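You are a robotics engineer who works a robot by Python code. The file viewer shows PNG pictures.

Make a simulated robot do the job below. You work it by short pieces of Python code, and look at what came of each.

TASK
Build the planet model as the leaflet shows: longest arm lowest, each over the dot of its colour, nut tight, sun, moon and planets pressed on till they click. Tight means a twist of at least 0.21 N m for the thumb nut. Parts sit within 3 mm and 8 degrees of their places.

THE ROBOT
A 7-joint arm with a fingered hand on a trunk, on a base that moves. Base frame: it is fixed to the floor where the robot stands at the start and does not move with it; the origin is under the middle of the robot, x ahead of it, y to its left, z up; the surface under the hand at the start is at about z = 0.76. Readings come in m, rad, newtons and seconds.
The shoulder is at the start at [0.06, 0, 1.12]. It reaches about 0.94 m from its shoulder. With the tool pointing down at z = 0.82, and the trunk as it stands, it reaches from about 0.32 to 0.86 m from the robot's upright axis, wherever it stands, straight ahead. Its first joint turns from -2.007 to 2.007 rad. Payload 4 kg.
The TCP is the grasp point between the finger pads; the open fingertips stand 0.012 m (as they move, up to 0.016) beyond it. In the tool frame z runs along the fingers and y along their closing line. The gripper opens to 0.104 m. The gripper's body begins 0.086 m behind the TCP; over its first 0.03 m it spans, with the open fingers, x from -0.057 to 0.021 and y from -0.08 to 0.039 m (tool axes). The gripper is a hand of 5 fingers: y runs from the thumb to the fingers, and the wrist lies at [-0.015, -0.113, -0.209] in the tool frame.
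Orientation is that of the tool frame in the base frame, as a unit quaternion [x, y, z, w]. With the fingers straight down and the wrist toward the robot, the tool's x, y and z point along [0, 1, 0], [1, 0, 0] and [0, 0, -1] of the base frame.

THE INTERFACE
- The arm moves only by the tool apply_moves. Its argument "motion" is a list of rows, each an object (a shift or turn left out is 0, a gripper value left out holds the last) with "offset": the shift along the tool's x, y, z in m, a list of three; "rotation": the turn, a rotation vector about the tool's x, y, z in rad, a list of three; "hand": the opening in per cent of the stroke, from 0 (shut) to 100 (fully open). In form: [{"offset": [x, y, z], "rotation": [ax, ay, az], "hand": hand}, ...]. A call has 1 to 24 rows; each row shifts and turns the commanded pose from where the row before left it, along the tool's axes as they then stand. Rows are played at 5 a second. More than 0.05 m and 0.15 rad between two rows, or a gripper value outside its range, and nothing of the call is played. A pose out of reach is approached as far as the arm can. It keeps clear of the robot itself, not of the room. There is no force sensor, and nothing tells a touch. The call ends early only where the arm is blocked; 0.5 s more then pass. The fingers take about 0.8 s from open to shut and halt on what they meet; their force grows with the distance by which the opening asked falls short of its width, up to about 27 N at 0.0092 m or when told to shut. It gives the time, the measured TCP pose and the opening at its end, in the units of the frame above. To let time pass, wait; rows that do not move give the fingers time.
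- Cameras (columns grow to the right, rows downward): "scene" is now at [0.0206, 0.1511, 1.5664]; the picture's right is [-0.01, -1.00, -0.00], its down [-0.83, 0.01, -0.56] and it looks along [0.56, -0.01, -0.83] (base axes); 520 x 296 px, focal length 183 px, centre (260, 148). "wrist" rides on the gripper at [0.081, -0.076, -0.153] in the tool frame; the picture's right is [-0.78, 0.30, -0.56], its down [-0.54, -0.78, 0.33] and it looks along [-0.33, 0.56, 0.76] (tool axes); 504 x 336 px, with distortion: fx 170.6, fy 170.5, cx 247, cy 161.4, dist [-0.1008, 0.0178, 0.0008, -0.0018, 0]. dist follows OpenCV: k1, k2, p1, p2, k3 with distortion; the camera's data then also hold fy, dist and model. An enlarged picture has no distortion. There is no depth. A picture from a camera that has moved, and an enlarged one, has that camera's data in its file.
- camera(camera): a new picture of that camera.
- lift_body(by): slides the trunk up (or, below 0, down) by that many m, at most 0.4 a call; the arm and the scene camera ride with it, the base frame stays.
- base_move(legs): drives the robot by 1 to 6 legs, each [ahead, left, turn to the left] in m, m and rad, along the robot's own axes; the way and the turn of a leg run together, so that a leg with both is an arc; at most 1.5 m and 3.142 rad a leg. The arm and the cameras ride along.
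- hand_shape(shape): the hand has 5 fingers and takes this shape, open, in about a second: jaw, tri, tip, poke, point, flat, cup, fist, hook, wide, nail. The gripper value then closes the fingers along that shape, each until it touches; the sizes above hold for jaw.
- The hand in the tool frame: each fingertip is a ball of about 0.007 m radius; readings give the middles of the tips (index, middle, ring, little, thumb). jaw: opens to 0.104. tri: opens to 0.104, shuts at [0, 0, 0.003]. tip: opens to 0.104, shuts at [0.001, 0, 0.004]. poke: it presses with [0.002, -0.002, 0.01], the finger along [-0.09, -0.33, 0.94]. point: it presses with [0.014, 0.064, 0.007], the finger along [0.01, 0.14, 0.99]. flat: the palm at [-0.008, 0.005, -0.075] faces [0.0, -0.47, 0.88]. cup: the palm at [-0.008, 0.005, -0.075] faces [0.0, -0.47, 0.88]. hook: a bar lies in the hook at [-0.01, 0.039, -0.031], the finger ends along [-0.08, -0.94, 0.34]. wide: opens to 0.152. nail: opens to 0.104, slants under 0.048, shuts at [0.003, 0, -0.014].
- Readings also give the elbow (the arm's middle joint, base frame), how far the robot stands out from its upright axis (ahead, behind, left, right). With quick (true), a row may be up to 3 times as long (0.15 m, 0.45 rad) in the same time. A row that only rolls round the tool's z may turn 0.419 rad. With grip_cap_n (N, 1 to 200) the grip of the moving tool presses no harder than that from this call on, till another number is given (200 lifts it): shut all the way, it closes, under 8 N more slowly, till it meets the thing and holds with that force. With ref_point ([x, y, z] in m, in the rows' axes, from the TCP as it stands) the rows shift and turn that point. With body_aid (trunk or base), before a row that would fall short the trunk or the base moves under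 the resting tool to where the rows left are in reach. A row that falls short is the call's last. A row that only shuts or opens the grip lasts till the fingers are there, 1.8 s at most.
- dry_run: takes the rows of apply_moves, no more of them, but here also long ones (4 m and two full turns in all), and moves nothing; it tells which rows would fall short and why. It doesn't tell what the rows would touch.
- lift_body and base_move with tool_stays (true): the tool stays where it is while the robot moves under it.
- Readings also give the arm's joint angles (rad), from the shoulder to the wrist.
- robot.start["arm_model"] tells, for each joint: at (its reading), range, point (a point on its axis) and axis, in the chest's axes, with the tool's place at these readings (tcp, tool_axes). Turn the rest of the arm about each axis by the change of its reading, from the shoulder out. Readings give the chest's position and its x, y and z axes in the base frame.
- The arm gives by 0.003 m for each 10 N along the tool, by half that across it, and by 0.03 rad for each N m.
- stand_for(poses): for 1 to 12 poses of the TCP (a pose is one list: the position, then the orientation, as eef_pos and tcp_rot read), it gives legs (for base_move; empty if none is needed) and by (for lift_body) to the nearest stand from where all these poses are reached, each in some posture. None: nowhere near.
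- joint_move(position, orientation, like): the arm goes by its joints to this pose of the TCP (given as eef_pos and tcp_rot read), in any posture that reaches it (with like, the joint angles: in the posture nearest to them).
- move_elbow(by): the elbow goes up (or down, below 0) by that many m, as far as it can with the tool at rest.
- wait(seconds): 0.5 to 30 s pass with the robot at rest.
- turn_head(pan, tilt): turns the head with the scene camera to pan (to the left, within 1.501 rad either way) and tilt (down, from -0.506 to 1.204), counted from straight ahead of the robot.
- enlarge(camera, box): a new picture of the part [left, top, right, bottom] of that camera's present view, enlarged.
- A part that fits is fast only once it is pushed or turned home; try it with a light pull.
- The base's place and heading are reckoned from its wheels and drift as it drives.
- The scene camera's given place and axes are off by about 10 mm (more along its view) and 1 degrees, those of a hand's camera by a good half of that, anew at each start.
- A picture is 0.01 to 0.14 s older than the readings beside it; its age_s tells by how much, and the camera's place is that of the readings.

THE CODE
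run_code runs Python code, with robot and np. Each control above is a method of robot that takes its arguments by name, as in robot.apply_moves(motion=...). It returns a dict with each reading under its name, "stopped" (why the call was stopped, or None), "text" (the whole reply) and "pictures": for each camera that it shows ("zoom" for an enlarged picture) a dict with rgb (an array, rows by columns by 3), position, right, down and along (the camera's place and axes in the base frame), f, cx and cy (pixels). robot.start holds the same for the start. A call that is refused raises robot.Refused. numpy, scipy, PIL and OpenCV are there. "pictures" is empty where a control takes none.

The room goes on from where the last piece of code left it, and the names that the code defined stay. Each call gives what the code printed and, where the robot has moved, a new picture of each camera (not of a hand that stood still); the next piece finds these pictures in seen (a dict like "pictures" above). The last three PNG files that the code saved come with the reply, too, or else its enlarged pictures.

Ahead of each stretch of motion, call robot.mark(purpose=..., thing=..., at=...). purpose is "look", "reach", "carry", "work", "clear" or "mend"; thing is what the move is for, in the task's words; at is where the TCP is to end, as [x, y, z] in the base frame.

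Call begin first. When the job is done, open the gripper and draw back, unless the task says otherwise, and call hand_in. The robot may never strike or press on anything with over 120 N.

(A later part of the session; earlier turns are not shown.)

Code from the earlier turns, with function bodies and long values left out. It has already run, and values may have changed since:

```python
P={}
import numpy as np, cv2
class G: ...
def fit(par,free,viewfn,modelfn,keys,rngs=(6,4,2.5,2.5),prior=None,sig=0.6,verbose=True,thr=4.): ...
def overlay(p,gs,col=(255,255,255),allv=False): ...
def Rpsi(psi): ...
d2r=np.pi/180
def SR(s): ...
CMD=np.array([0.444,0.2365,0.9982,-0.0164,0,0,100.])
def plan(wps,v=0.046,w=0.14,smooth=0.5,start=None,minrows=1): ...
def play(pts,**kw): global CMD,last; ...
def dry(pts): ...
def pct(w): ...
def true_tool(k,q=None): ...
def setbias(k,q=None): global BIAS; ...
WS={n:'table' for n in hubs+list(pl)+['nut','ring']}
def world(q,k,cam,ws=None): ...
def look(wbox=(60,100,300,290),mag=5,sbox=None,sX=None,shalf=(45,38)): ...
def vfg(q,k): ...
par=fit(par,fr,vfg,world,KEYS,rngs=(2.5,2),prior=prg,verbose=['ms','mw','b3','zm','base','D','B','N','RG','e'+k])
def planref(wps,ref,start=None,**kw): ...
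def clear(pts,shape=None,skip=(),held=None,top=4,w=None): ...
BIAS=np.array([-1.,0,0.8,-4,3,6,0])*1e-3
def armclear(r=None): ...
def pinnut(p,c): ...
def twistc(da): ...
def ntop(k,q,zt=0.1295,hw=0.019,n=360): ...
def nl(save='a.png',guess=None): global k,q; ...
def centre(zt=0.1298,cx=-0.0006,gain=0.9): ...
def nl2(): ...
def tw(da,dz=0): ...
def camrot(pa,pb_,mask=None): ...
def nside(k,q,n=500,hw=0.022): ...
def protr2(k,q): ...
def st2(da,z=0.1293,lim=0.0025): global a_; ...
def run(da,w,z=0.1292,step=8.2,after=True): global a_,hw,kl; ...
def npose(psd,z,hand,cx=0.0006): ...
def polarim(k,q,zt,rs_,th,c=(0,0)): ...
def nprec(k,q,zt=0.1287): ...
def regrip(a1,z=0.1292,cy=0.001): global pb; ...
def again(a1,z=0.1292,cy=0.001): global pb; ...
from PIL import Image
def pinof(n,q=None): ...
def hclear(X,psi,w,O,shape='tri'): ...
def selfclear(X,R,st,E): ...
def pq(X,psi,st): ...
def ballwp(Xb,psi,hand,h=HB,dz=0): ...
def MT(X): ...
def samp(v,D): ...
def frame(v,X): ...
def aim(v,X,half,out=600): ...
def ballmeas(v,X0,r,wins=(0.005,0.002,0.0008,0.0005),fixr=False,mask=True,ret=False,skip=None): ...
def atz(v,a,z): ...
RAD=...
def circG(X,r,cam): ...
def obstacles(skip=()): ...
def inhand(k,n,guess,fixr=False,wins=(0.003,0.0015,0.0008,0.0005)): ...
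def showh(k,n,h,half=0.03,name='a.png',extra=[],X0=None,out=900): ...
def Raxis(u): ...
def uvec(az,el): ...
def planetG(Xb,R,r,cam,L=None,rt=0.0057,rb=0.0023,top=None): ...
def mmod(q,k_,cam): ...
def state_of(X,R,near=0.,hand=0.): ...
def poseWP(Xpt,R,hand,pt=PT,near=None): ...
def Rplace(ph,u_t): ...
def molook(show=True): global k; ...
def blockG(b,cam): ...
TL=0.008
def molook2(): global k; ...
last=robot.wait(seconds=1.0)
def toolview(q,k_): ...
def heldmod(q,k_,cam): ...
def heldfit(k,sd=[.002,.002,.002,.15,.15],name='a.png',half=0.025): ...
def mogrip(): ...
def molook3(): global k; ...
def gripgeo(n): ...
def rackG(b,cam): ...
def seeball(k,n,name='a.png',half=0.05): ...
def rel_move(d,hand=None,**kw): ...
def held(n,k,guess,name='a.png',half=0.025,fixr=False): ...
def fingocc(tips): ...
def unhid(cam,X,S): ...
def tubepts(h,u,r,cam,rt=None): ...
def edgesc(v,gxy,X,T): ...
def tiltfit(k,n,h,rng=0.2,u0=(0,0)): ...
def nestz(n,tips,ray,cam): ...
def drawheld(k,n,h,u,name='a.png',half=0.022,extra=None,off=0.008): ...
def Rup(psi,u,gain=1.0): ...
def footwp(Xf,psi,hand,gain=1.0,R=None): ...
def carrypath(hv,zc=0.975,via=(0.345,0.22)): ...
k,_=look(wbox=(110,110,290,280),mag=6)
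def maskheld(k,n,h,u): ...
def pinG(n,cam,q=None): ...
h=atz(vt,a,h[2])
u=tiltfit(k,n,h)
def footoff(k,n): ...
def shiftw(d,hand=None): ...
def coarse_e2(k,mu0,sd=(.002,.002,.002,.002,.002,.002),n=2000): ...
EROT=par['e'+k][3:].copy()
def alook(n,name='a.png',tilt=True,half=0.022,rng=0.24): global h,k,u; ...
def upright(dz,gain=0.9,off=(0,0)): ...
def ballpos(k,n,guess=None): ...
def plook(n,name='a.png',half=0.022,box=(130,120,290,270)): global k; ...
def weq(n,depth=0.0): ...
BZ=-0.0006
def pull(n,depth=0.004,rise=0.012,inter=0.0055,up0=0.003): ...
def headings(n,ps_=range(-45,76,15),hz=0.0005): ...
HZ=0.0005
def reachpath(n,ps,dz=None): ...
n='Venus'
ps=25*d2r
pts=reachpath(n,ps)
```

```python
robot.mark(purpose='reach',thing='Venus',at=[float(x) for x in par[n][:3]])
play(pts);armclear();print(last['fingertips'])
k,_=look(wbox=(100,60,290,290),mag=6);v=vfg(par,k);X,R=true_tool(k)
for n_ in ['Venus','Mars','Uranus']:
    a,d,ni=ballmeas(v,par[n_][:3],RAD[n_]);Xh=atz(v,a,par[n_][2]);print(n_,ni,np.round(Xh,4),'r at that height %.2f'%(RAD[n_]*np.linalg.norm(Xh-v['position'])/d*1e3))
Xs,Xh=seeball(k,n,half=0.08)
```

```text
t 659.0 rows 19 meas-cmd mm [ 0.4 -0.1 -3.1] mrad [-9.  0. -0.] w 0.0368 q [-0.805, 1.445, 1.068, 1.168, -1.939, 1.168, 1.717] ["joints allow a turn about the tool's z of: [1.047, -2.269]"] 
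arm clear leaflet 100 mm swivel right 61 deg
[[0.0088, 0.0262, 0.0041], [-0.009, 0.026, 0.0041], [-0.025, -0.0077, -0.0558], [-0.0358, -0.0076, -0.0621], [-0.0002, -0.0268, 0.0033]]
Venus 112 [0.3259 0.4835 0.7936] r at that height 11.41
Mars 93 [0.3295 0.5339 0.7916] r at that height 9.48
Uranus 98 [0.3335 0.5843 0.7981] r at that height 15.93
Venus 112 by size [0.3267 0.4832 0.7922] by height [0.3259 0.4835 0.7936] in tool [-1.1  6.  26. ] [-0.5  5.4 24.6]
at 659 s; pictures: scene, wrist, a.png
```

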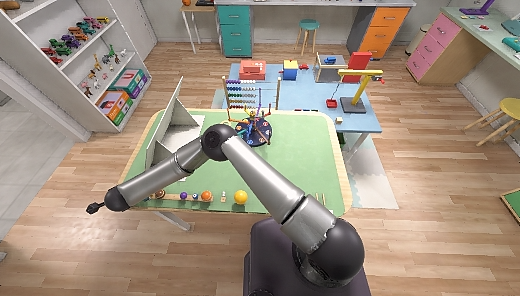

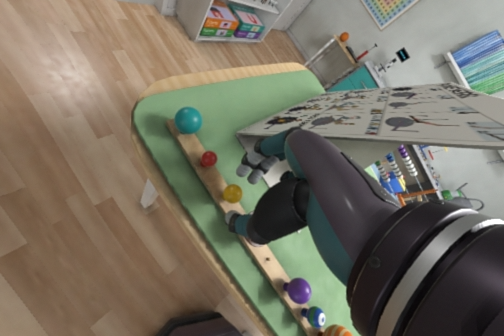

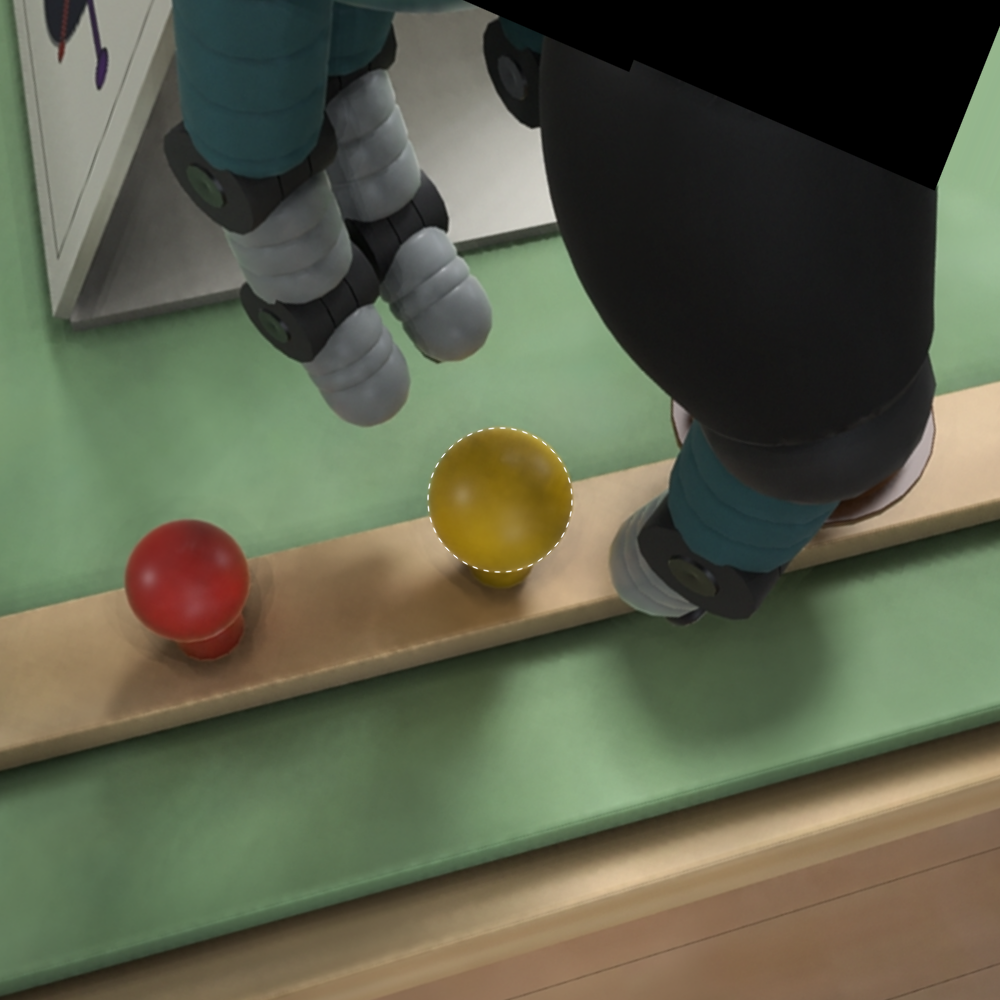

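```python
RAD.update(Venus=0.01146,Mars=0.00949,Uranus=0.01597)
def descend(n,Xs,Xh,hz=None,extra=0.011):
    global k
    w,yb=weq(n);X,R=true_tool(k);Xm=(Xs+Xh)/2;ht=R.T@(Xm-X);par[n][:2]=Xm[:2]
    g=CMD.copy();g[:3]+=R@(ht-[0.0003,yb,HZ if hz is None else hz])+[0,0,0.0006];g[6]=pct(w+extra);a=g.copy();a[2]+=0.014;a[6]=CMD[6]
    play(plan([a,g],v=0.014,smooth=0.35));k,_=look(wbox=(180,140,290,250),mag=6);Xs,Xh=seeball(k,n,half=RAD[n]+0.025)
    X,R=true_tool(k);e=R.T@(0.65*Xs+0.35*Xh-X)-[0.0003,yb,HZ if hz is None else hz];print('off by',np.round(e*1e3,1),np.array(last['fingertips'])[[0,1,4]].tolist());return e
Xs,Xh=seeball(k,n,half=0.08);e=descend(n,Xs,Xh)
```

```text
Venus 111 by size [0.3263 0.4833 0.7928] by height [0.3259 0.4835 0.7936] in tool [-0.8  5.7 25.3] [-0.5  5.4 24.6]
t 660.1 rows 3 meas-cmd mm [ 2.8  2.3 -1.3] mrad [-9.  3.  1.] w 0.0325 q [-0.813, 1.487, 1.058, 1.122, -1.962, 1.141, 1.709] ["joints allow a turn about the tool's z of: [0.873, -2.094]"] 
Venus 97 by size [0.3247 0.4832 0.7945] by height [0.3253 0.4829 0.7936] in tool [-0.9 -3.2  1.2] [-1.3 -2.8  2.1]
off by [-1.3 -4.   1. ] [[0.0093, 0.024, 0.0039], [-0.0088, 0.0232, 0.0032], [-0.0003, -0.024, 0.0028]]
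at 660 s; pictures: scene, wrist, a.png
```

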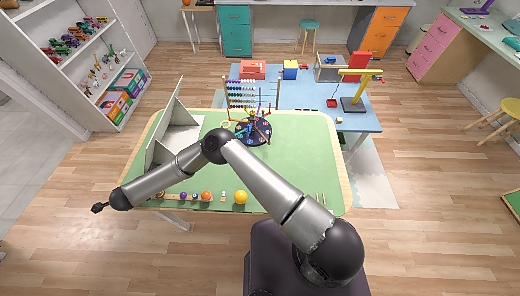

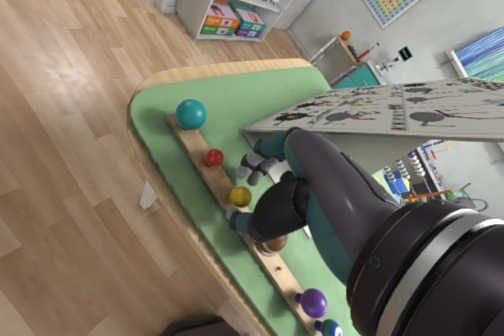

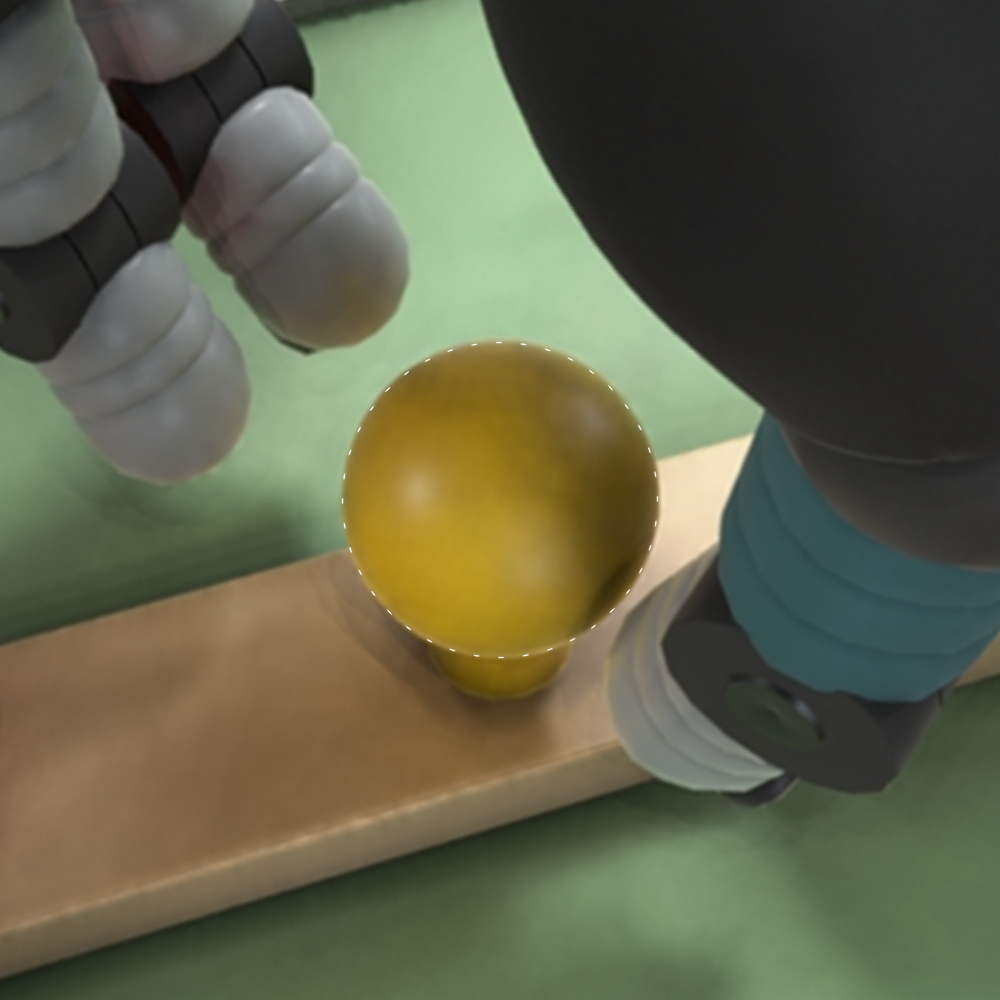

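```python
def grasp(n,e,cap=3,inter=0.005,gain=0.9):
    global k,h,u
    w,yb=weq(n);s1=rel_move(gain*e,pct(w+0.005));s2=s1.copy();s2[6]=pct(w-inter)
    play(np.vstack([CMD,s1,s1,s2,s2]),grip_cap_n=cap);print(np.array(last['fingertips'])[[0,1,4]].tolist())
    k,_=look(wbox=(180,140,290,250),mag=6);h=np.array([0.0003,yb,HZ]);seeheld(n)
def seeheld(n,tilt=True,rng=0.2,name='a.png'):
    global h,u
    vt=toolview(par,k);a,d,ni=ballmeas(vt,h,RAD[n],wins=(0.004,0.0012,0.0006,0.0005),mask=False);h=vt['position']+a*d
    t=np.array(P[k]['tips'])[[0,1,4]];print('ball',np.round(h*1e3,2),ni,'tip gaps',np.round((np.linalg.norm(t-h,axis=1)-RAD[n]-0.007)*1e3,1))
    u=tiltfit(k,n,h,rng=rng) if tilt else np.array([0,0,1.]);drawheld(k,n,h,u,name=name,half=RAD[n]+0.014,off=0.006)
grasp(n,e)
```

```text
t 662.4 rows 4 meas-cmd mm [ 4.   3.  -1.5] mrad [-9.  3.  1.] w 0.0151 q [-0.81, 1.484, 1.052, 1.138, -1.965, 1.143, 1.723] ["joints allow a turn about the tool's z of: [0.873, -2.269]"] 
[[0.0093, 0.0154, 0.0036], [-0.0086, 0.014, 0.0029], [0.0, -0.0147, 0.0023]]
ball [ 0.74  2.27 -2.37] 103 tip gaps [-1.7 -2.6 -0.8]
lean deg (tool x,y) [ 1.8 -8.2] score 58.9 n 20
at 663 s; pictures: scene, wrist, a.png
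```

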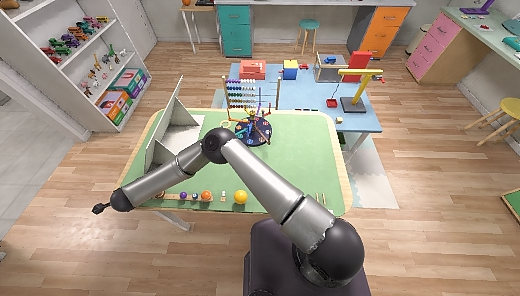

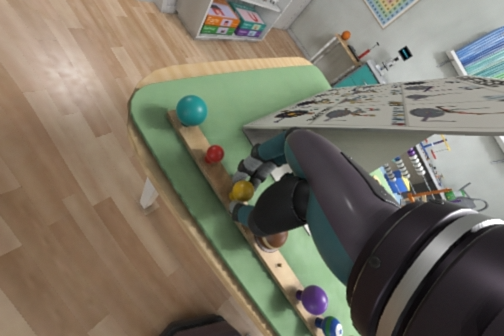

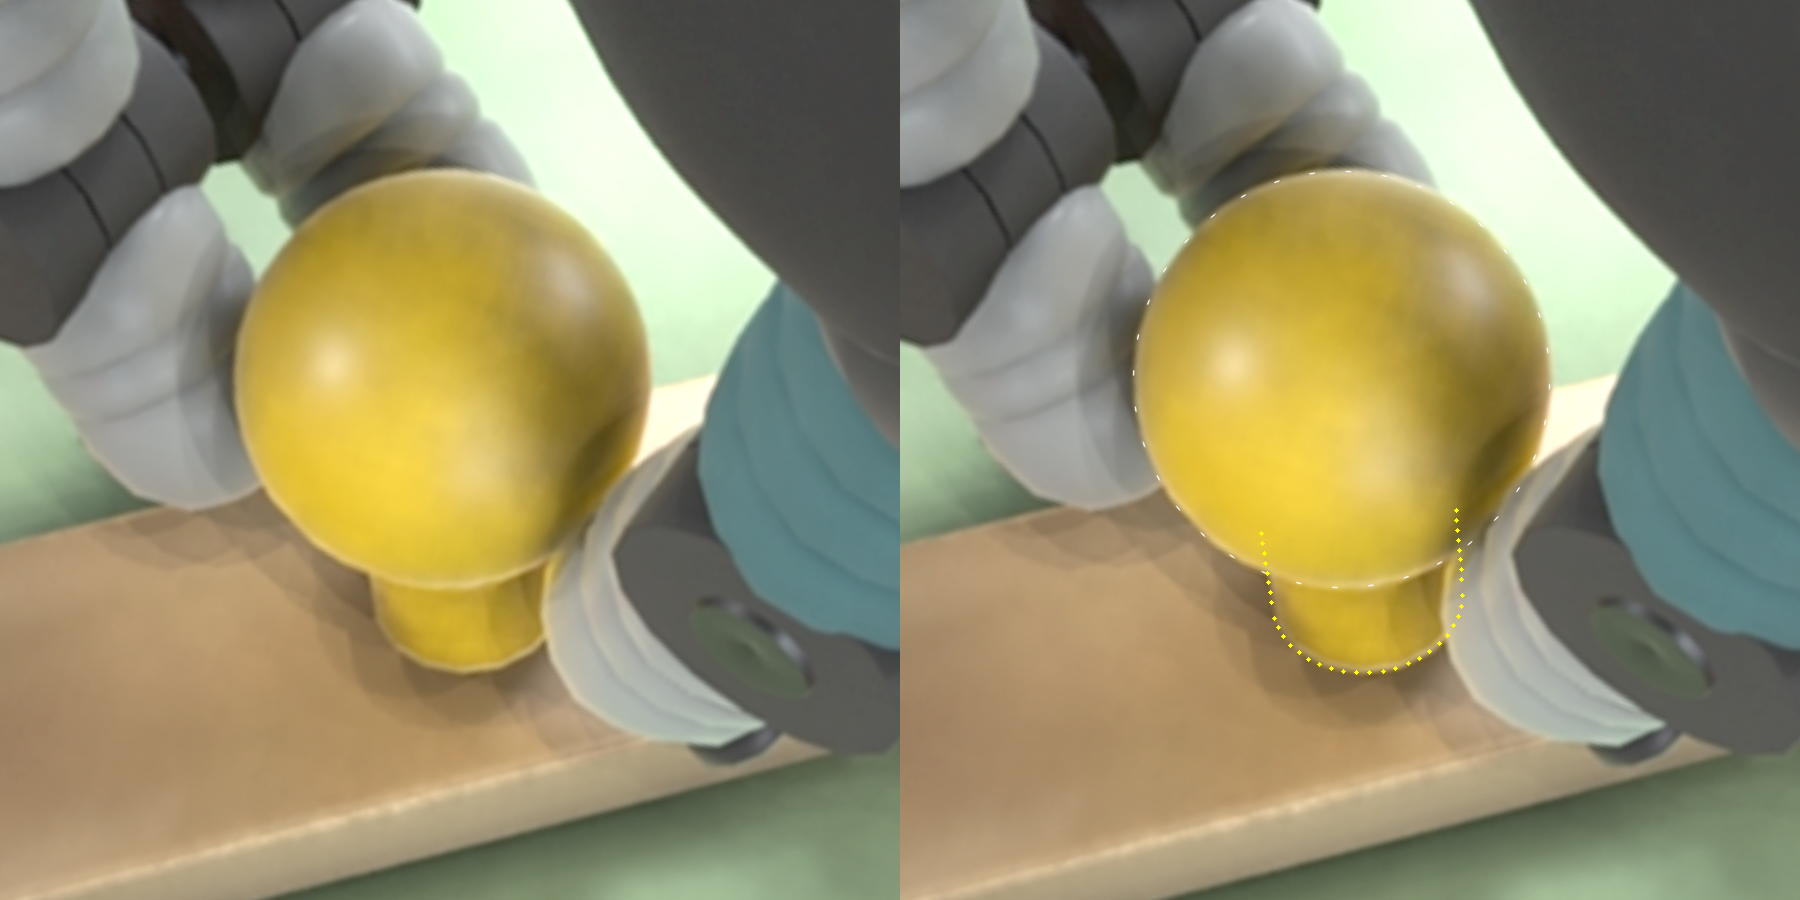

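```python
def carrypath(hv,zc=0.975):
    a=CMD.copy();a[2]+=0.022;lift=plan([a],v=0.011,smooth=0.25)[:-1];a2=a.copy();a2[2]=0.895;a2[0]-=0.008 if CMD[1]>0.36 else 0
    b=(CMD+hv)/2;b[:3]=[0.35,min(0.23,CMD[1]),0.95];b[6]=CMD[6];c_=hv.copy();c_[2]=max(zc,hv[2]+0.02);d=hv[:2]-b[:2];c_[:2]-=0.02*d/np.linalg.norm(d)
    m=(b+c_)/2;m[2]=c_[2];m[3:]=c_[3:];w_=[a2]+([np.r_[0.305,0.34,0.92,(0.7*a2+0.3*b)[3:]]] if CMD[1]>0.42 else [])+[b,m,c_,hv]
    return np.vstack([lift,plan(w_,start=lift[-1],smooth=0.55)[1:]])
def heldS(n): return np.array([[*h,RAD[n]+(0.004 if n=='Saturn' else 0)],[*(h+u*(RAD[n]+0.003)),0.006]])
WS[n]='hand';BIAS[:]=[-0.001,0.001,0.0005,-0.016,0,0.002,0]
hv=footwp(pinof(n)+[0,0,0.007+0.010],ps,CMD[6],gain=0.85);pts=carrypath(hv);print(len(pts));clear(pts,held=heldS(n),top=5);dry(pts)
```

```text
22
clear (21 rows): HELD-yellow 8mm@21.0; thumb-Saturn 10mm@0.0; curl-Saturn 12mm@0.0; HELD-Saturn 16mm@0.3; thumb-yellow 18mm@21.0
dry: every row is in reach
fingertips at the last pose, as now bent (base frame): [[0.748, 0.086, 0.947], [0.754, 0.069, 0.948], [0.735, 0.044, 1.008], [0.74, 0.033, 1.014], [0.724, 0.065, 0.944]]
at 663 s; pictures: scene, wrist
```

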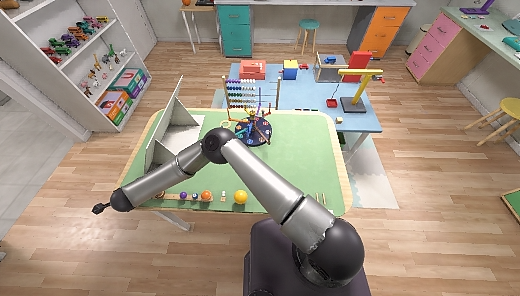

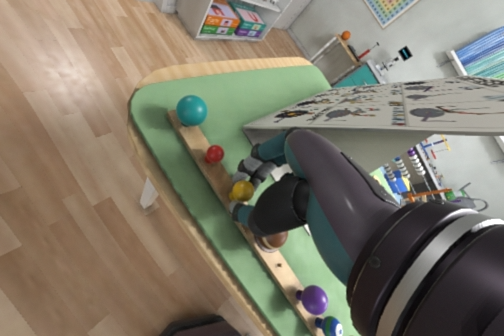

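```python
robot.mark(purpose='carry',thing='Venus',at=[float(x) for x in pinof(n)+[0,0,0.018]])
play(pts);print(np.array(last['fingertips'])[[0,1,4]].tolist())
def pinG(n,cam,q=None):
    g=G(np.eye(3),pinof(n,q),cam);g.circ([0,0,0],0.0057,n=30);g.circ([0,0,0.007],0.0011,n=12);g.cyl([0,0],0.0018,0,0.0063);return [g]
d=alook(n,half=0.028)
v=vfg(par,k);Image.fromarray(overlay(v,world(par,k,v['position']))).save('b.png')
```

```text
t 667.4 rows 21 meas-cmd mm [ 0.4 -3.5 -2. ] mrad [-3. -5.  6.] w 0.0146 q [0.337, 1.25, 1.197, 1.297, -1.63, 0.658, 0.663] ["joints allow a turn about the tool's z of: [1.92, -1.396]"] 
[[0.0088, 0.015, 0.004], [-0.0093, 0.0131, 0.0028], [0.0004, -0.0153, 0.004]]
ball by size [ 1.07  2.16 -2.23] 96 e [-0.8 -2.9 -0.3 -7.9  3.5  7.1]
lean deg (tool x,y) [-0.9 -7.7] score 66.6 n 18
BIAS mm [-2.  -3.  -0.7] mrad [-13.6  -5.6   4.9]
foot - pin mm [-0.77 -4.58 15.62] lean deg [ 0.2 -2.8]
at 667 s; pictures: scene, wrist, a.png, b.png
```

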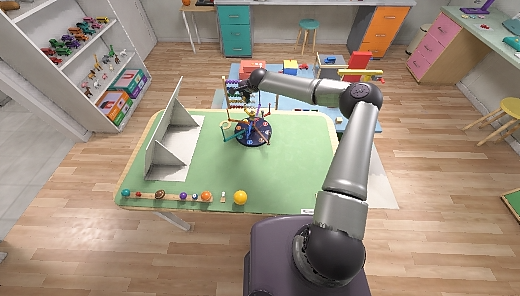

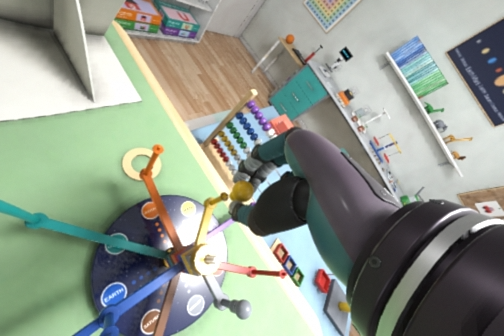

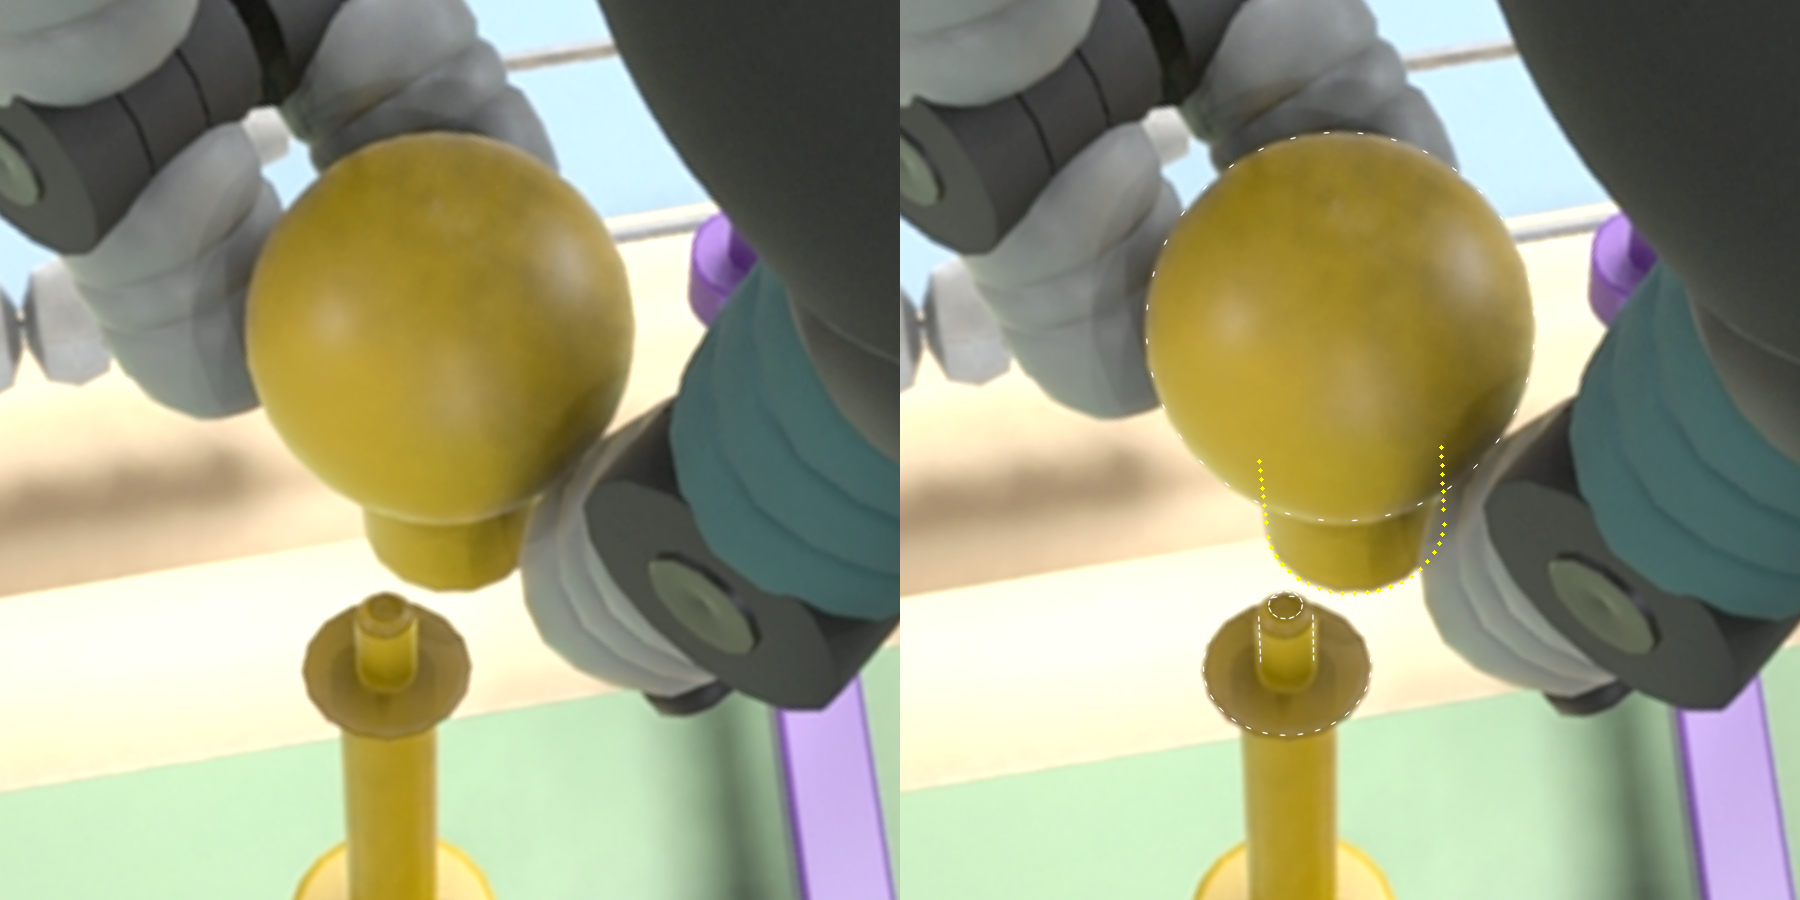

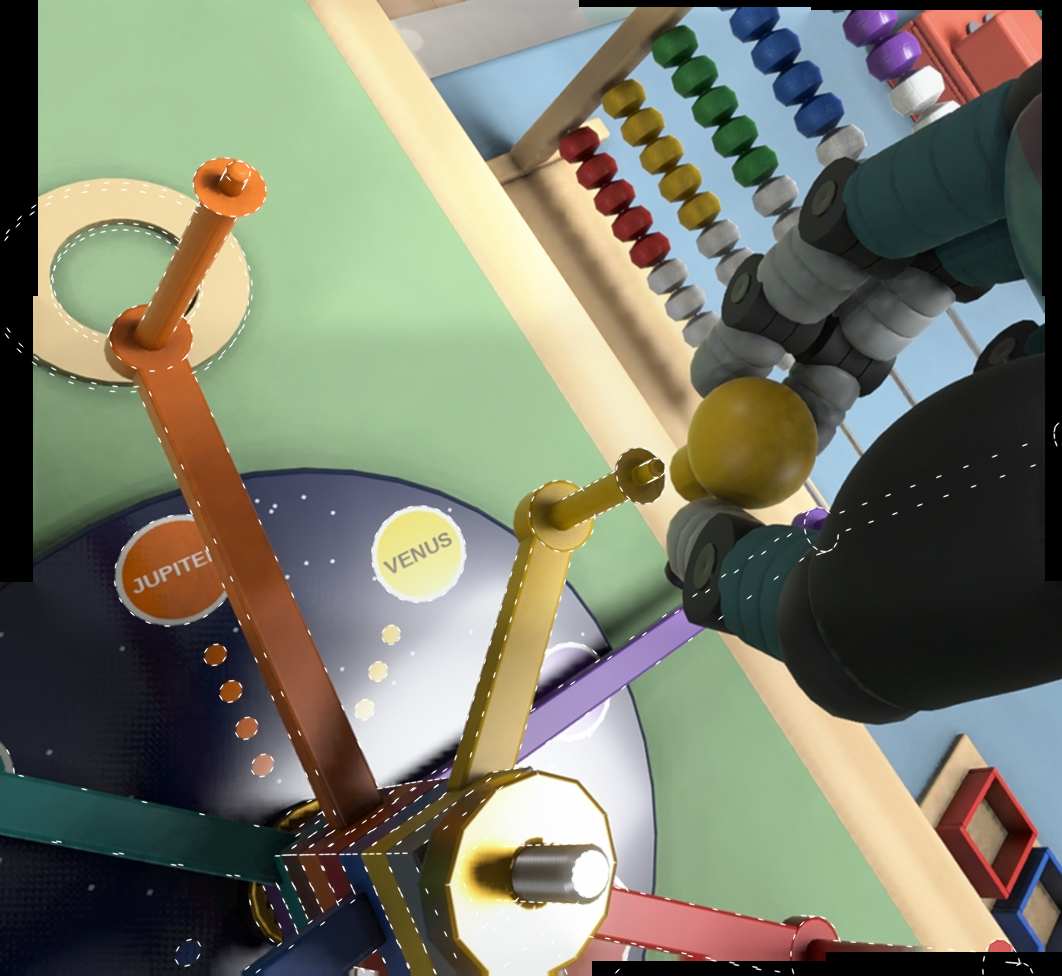

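```python
for rt in(0.0053,0.0054,0.0055,0.0056,0.0057):
    RT=rt;print(rt,end=' ');u_=tiltfit(k,n,h,rng=0.05,u0=u[:2])
```

```text
0.0053 lean deg (tool x,y) [ 0.9 -7.1] score 71.9 n 21
0.0054 lean deg (tool x,y) [ 0.  -7.5] score 70.3 n 19
0.0055 lean deg (tool x,y) [ 0.  -7.2] score 70.0 n 19
0.0056 lean deg (tool x,y) [-0.7 -7.6] score 66.6 n 18
0.0057 lean deg (tool x,y) [-0.9 -7.6] score 66.6 n 18
at 667 s; pictures: none, as the robot has not moved
```

```python
RT=0.00545;u=tiltfit(k,n,h,rng=0.05,u0=u[:2]);footoff(k,n)
def lineup(dz=0.0095,gain=0.9,off=(0,0)):
    g=upright(dz,gain,off);ft=h+u*(RAD[n]+TL);gr_=g.copy();gr_[:3]+=SR(g)@ft;a=gr_.copy();a[2]+=0.003
    play(planref([a,gr_],ft,v=0.006,w=0.06,smooth=0.3))
lineup();d=alook(n,half=0.026)
```

```text
lean deg (tool x,y) [ 0.  -7.4] score 70.3 n 19
foot - pin mm [-0.78 -4.25 15.61] lean deg [ 0.1 -1.8]
t 668.2 rows 2 meas-cmd mm [ 0.6 -2.9 -2.3] mrad [-5. -3.  4.] w 0.0146 q [0.335, 1.267, 1.194, 1.292, -1.637, 0.63, 0.679] ["joints allow a turn about the tool's z of: [1.92, -1.396]"] 
ball by size [ 1.26  1.97 -2.52] 92 e [-2.  -2.5 -0.9 -8.   5.   6.2]
lean deg (tool x,y) [ 0.  -8.6] score 56.1 n 18
BIAS mm [-1.2 -1.9 -0.8] mrad [-14.4  -5.3   2.1]
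foot - pin mm [0.2  1.03 9.68] lean deg [-0.9 -0.7]
at 668 s; pictures: scene, wrist, a.png
```

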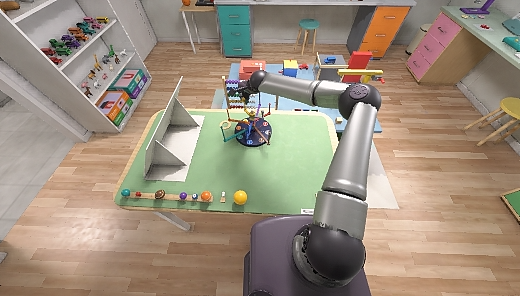

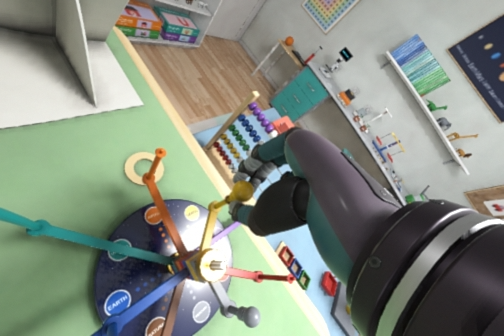

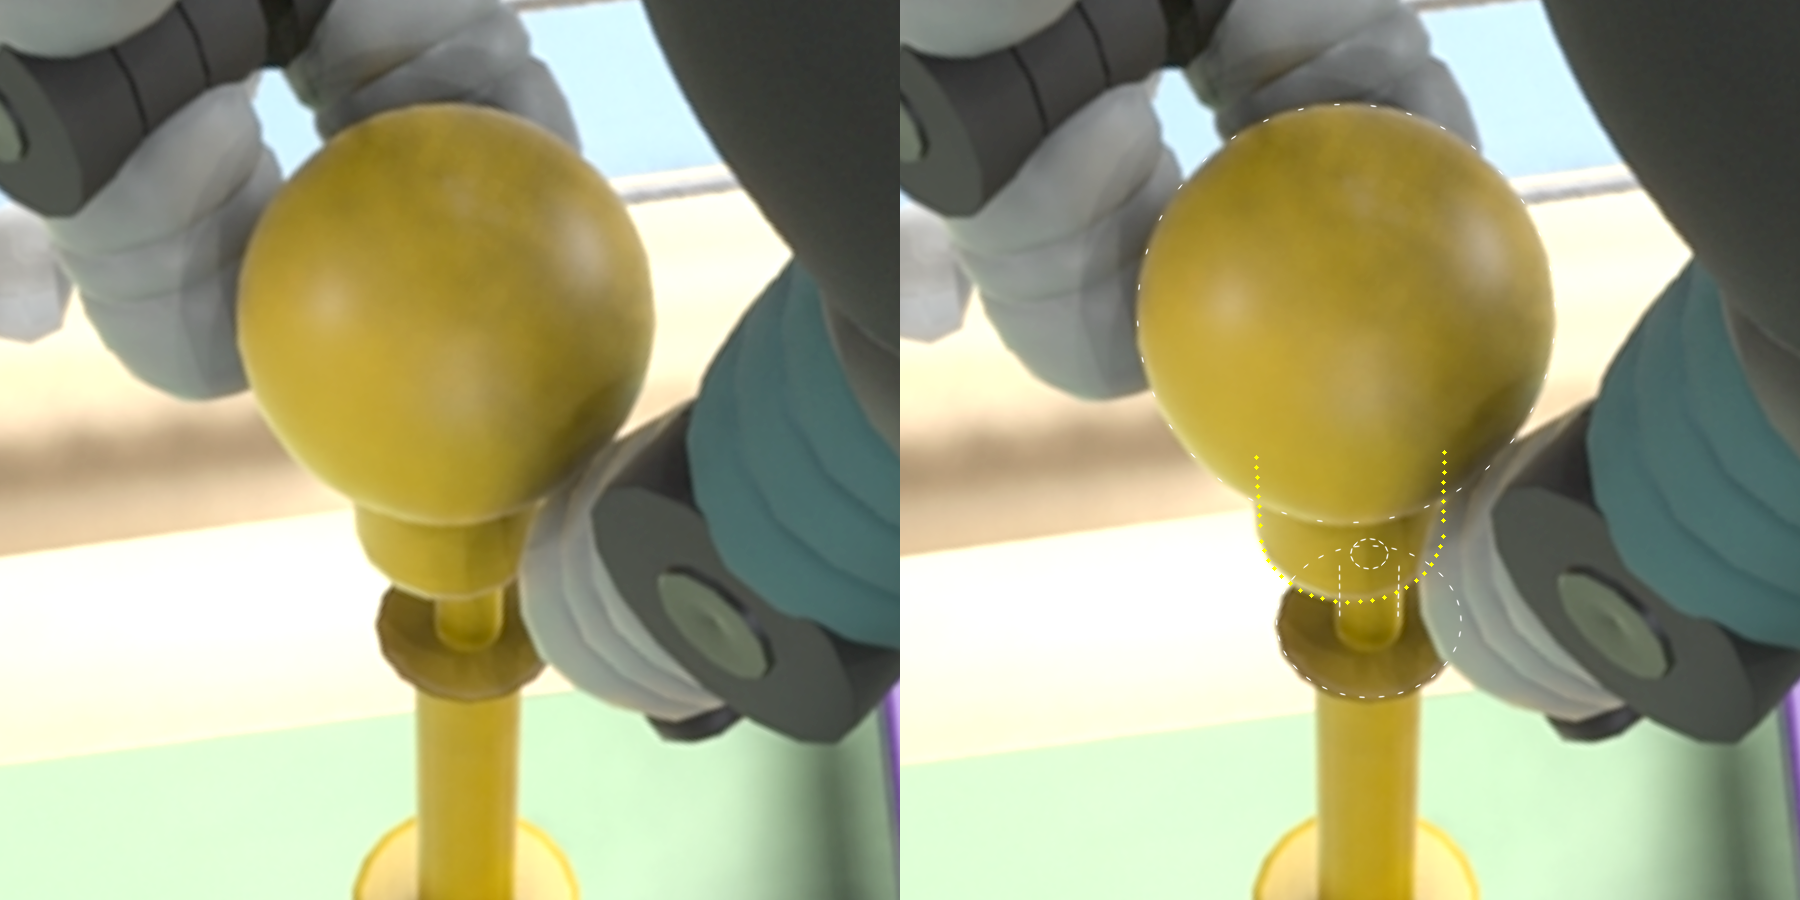

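```python
h=np.array([0.00115,0.00207,-0.00238]);u=np.array([0,-np.sin(7.4*d2r),np.cos(7.4*d2r)]);d=footoff(k,n)
def qlook(n,half=None,name='a.png'):
    "locate the hand; keep the held pose unless the ball has shifted in the grip"
    global k,h,u
    k,_=look(wbox=(130,120,290,290),mag=6);maskheld(k,n,h,u)
    par['e'+k]=np.r_[0,0,0,EROT];e0=par['e'+k].copy();par['e'+k]=coarse_e2(k,e0)
    par.update(fit(par,{'e'+k:0.02},vfg,world,[k],rngs=(4,3,2),verbose=False,prior=lambda q:(q['e'+k]-e0)/np.array([.002]*3+[.003]*3),thr=3))
    vt=toolview(par,k);a,d,ni=ballmeas(vt,h,RAD[n],wins=(0.004,0.0012,0.0006,0.0005),mask=False);h2=vt['position']+a*d;w=h-vt['position'];side=np.linalg.norm(w-a*(w@a))
    print('ball by size',np.round(h2*1e3,2),ni,'shift across the view %.2f'%(side*1e3))
    if side>0.0003: h=h2;u=tiltfit(k,n,h,rng=0.16,u0=u[:2])
    else: h=vt['position']+a*(0.6*(w@a)+0.4*d)
    setbias(k);d=footoff(k,n);drawheld(k,n,h,u,name=name,extra=lambda cam:pinG(n,cam),off=RAD[n]*0.5+0.006,half=half or RAD[n]+0.014);return d
def nudge(d,z):
    play(np.vstack([CMD,shiftw([-d[0],-d[1],0.35*(z-d[2])]),shiftw([-d[0],-d[1],z-d[2]])]))
nudge(d,0.008);d=qlook(n)
```

```text
foot - pin mm [0.73 1.15 9.55] lean deg [ 0.2 -0.2]
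t 668.7 rows 2 meas-cmd mm [ 1.2 -2.6 -0.8] mrad [-6. -2.  3.] w 0.0146 q [0.337, 1.265, 1.192, 1.295, -1.642, 0.627, 0.684] ["joints allow a turn about the tool's z of: [1.92, -1.396]"] 
ball by size [ 1.07  2.18 -2.25] 87 shift across the view 0.04
BIAS mm [-1.4 -0.7 -0.3] mrad [-14.7  -3.8   2.4]
foot - pin mm [-0.1   1.16  8.51] lean deg [ 0.2 -0.1]
at 669 s; pictures: scene, wrist, a.png
```

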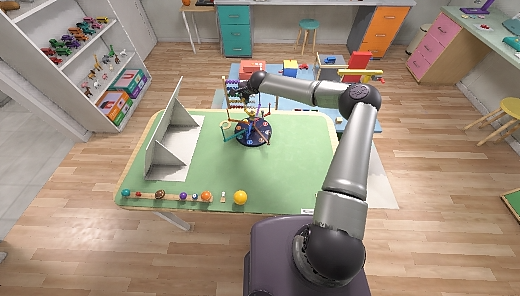

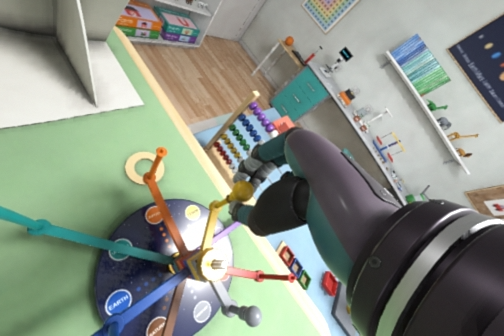

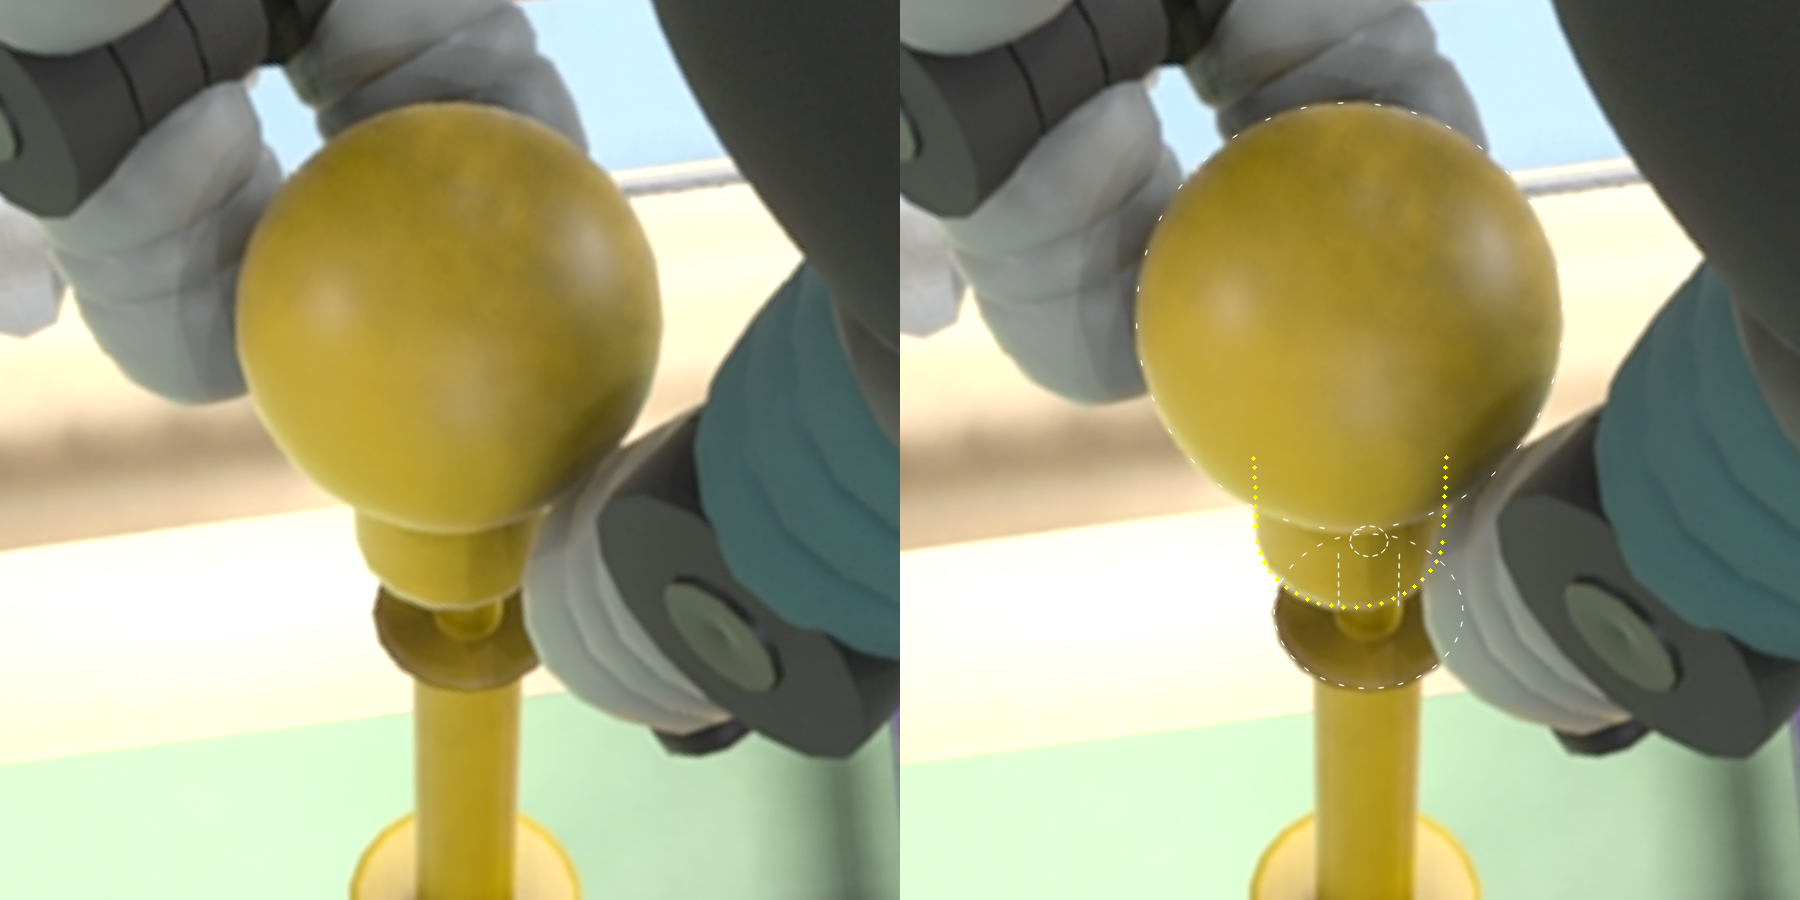

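```python
def insert(d,z):
    play(np.vstack([CMD,shiftw([-d[0],-d[1],-0.0003]),shiftw([-d[0],-d[1],0.4*(z-d[2])]),shiftw([-d[0],-d[1],z-d[2]])]))
insert(d,0.005);d=qlook(n)
```

```text
t 669.7 rows 3 meas-cmd mm [ 0.8 -1.7 -0.7] mrad [-6. -2.  3.] w 0.0145 q [0.335, 1.271, 1.185, 1.293, -1.644, 0.621, 0.686] ["joints allow a turn about the tool's z of: [1.92, -1.396]"] 
ball by size [ 0.72  2.32 -3.59] 88 shift across the view 1.06
lean deg (tool x,y) [  2. -12.] score 70.2 n 20
BIAS mm [-0.6 -0.4 -0.7] mrad [-14.9  -4.4   2.6]
foot - pin mm [-0.75 -0.06  5.93] lean deg [-4.9 -0.3]
at 670 s; pictures: scene, wrist, a.png
```

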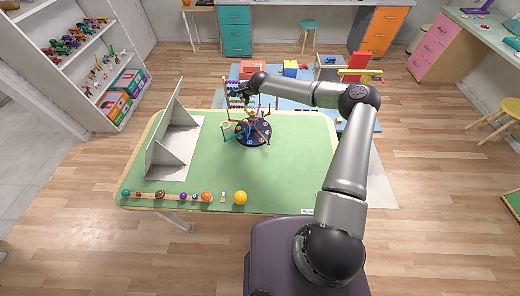

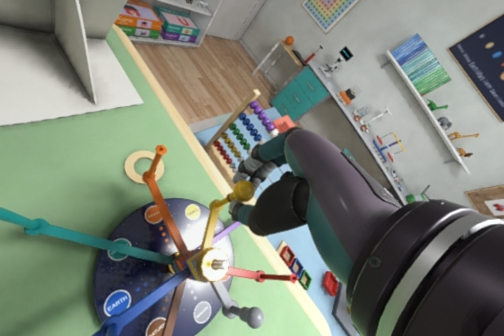

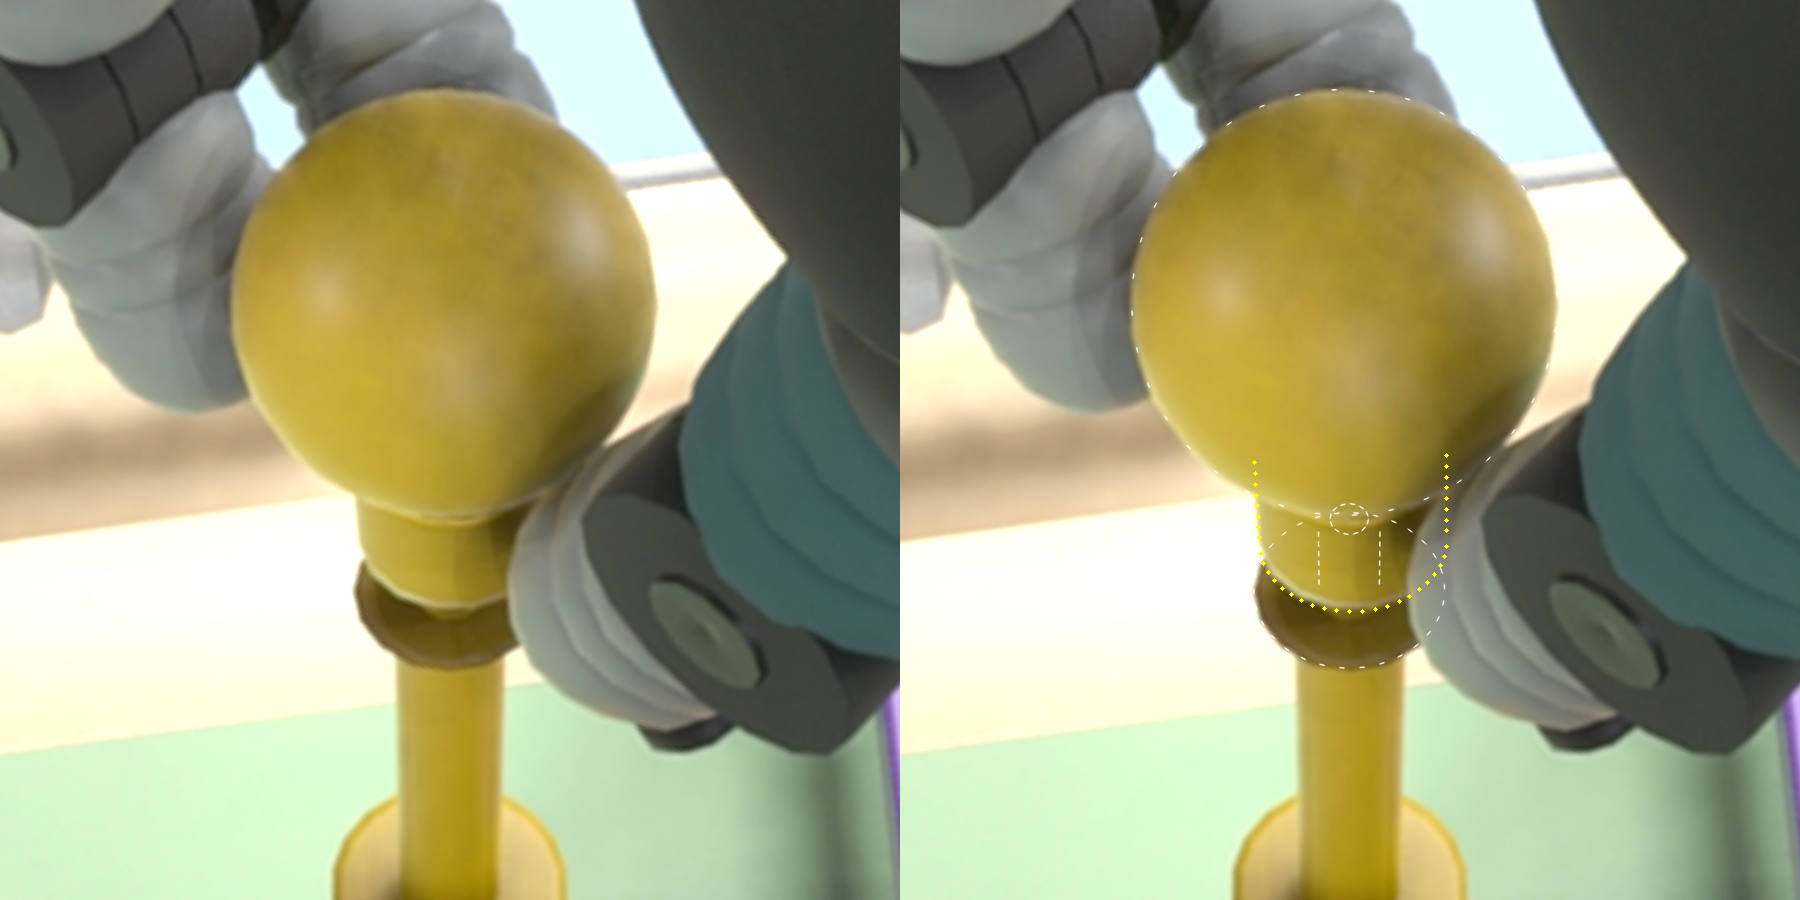

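```python
play(np.vstack([CMD,shiftw([-0.001,0.0002,-0.0005]),shiftw([-0.0011,0.0002,-0.002]),shiftw([-0.0011,0.0002,-0.0042])]));d=qlook(n);ballpos(k,n);
```

```text
t 670.8 rows 3 meas-cmd mm [ 1.7 -4.2 -1.7] mrad [-6. -4.  4.] w 0.0151 q [0.335, 1.274, 1.176, 1.299, -1.655, 0.613, 0.698] ["joints allow a turn about the tool's z of: [1.92, -1.396]"] 
ball by size [ 0.15  2.49 -4.57] 98 shift across the view 1.03
lean deg (tool x,y) [  9.5 -11.4] score 96.6 n 29
BIAS mm [-0.4 -1.5 -1.5] mrad [-15.1  -4.8   2.6]
foot - pin mm [-2.32  0.92  2.16] lean deg [-7.6  6.7]
ball on axis: high by 2.57 mm, beside 1.16 mm | by size [ 0.3  -1.27  1.88] 98
at 671 s; pictures: scene, wrist, a.png
```

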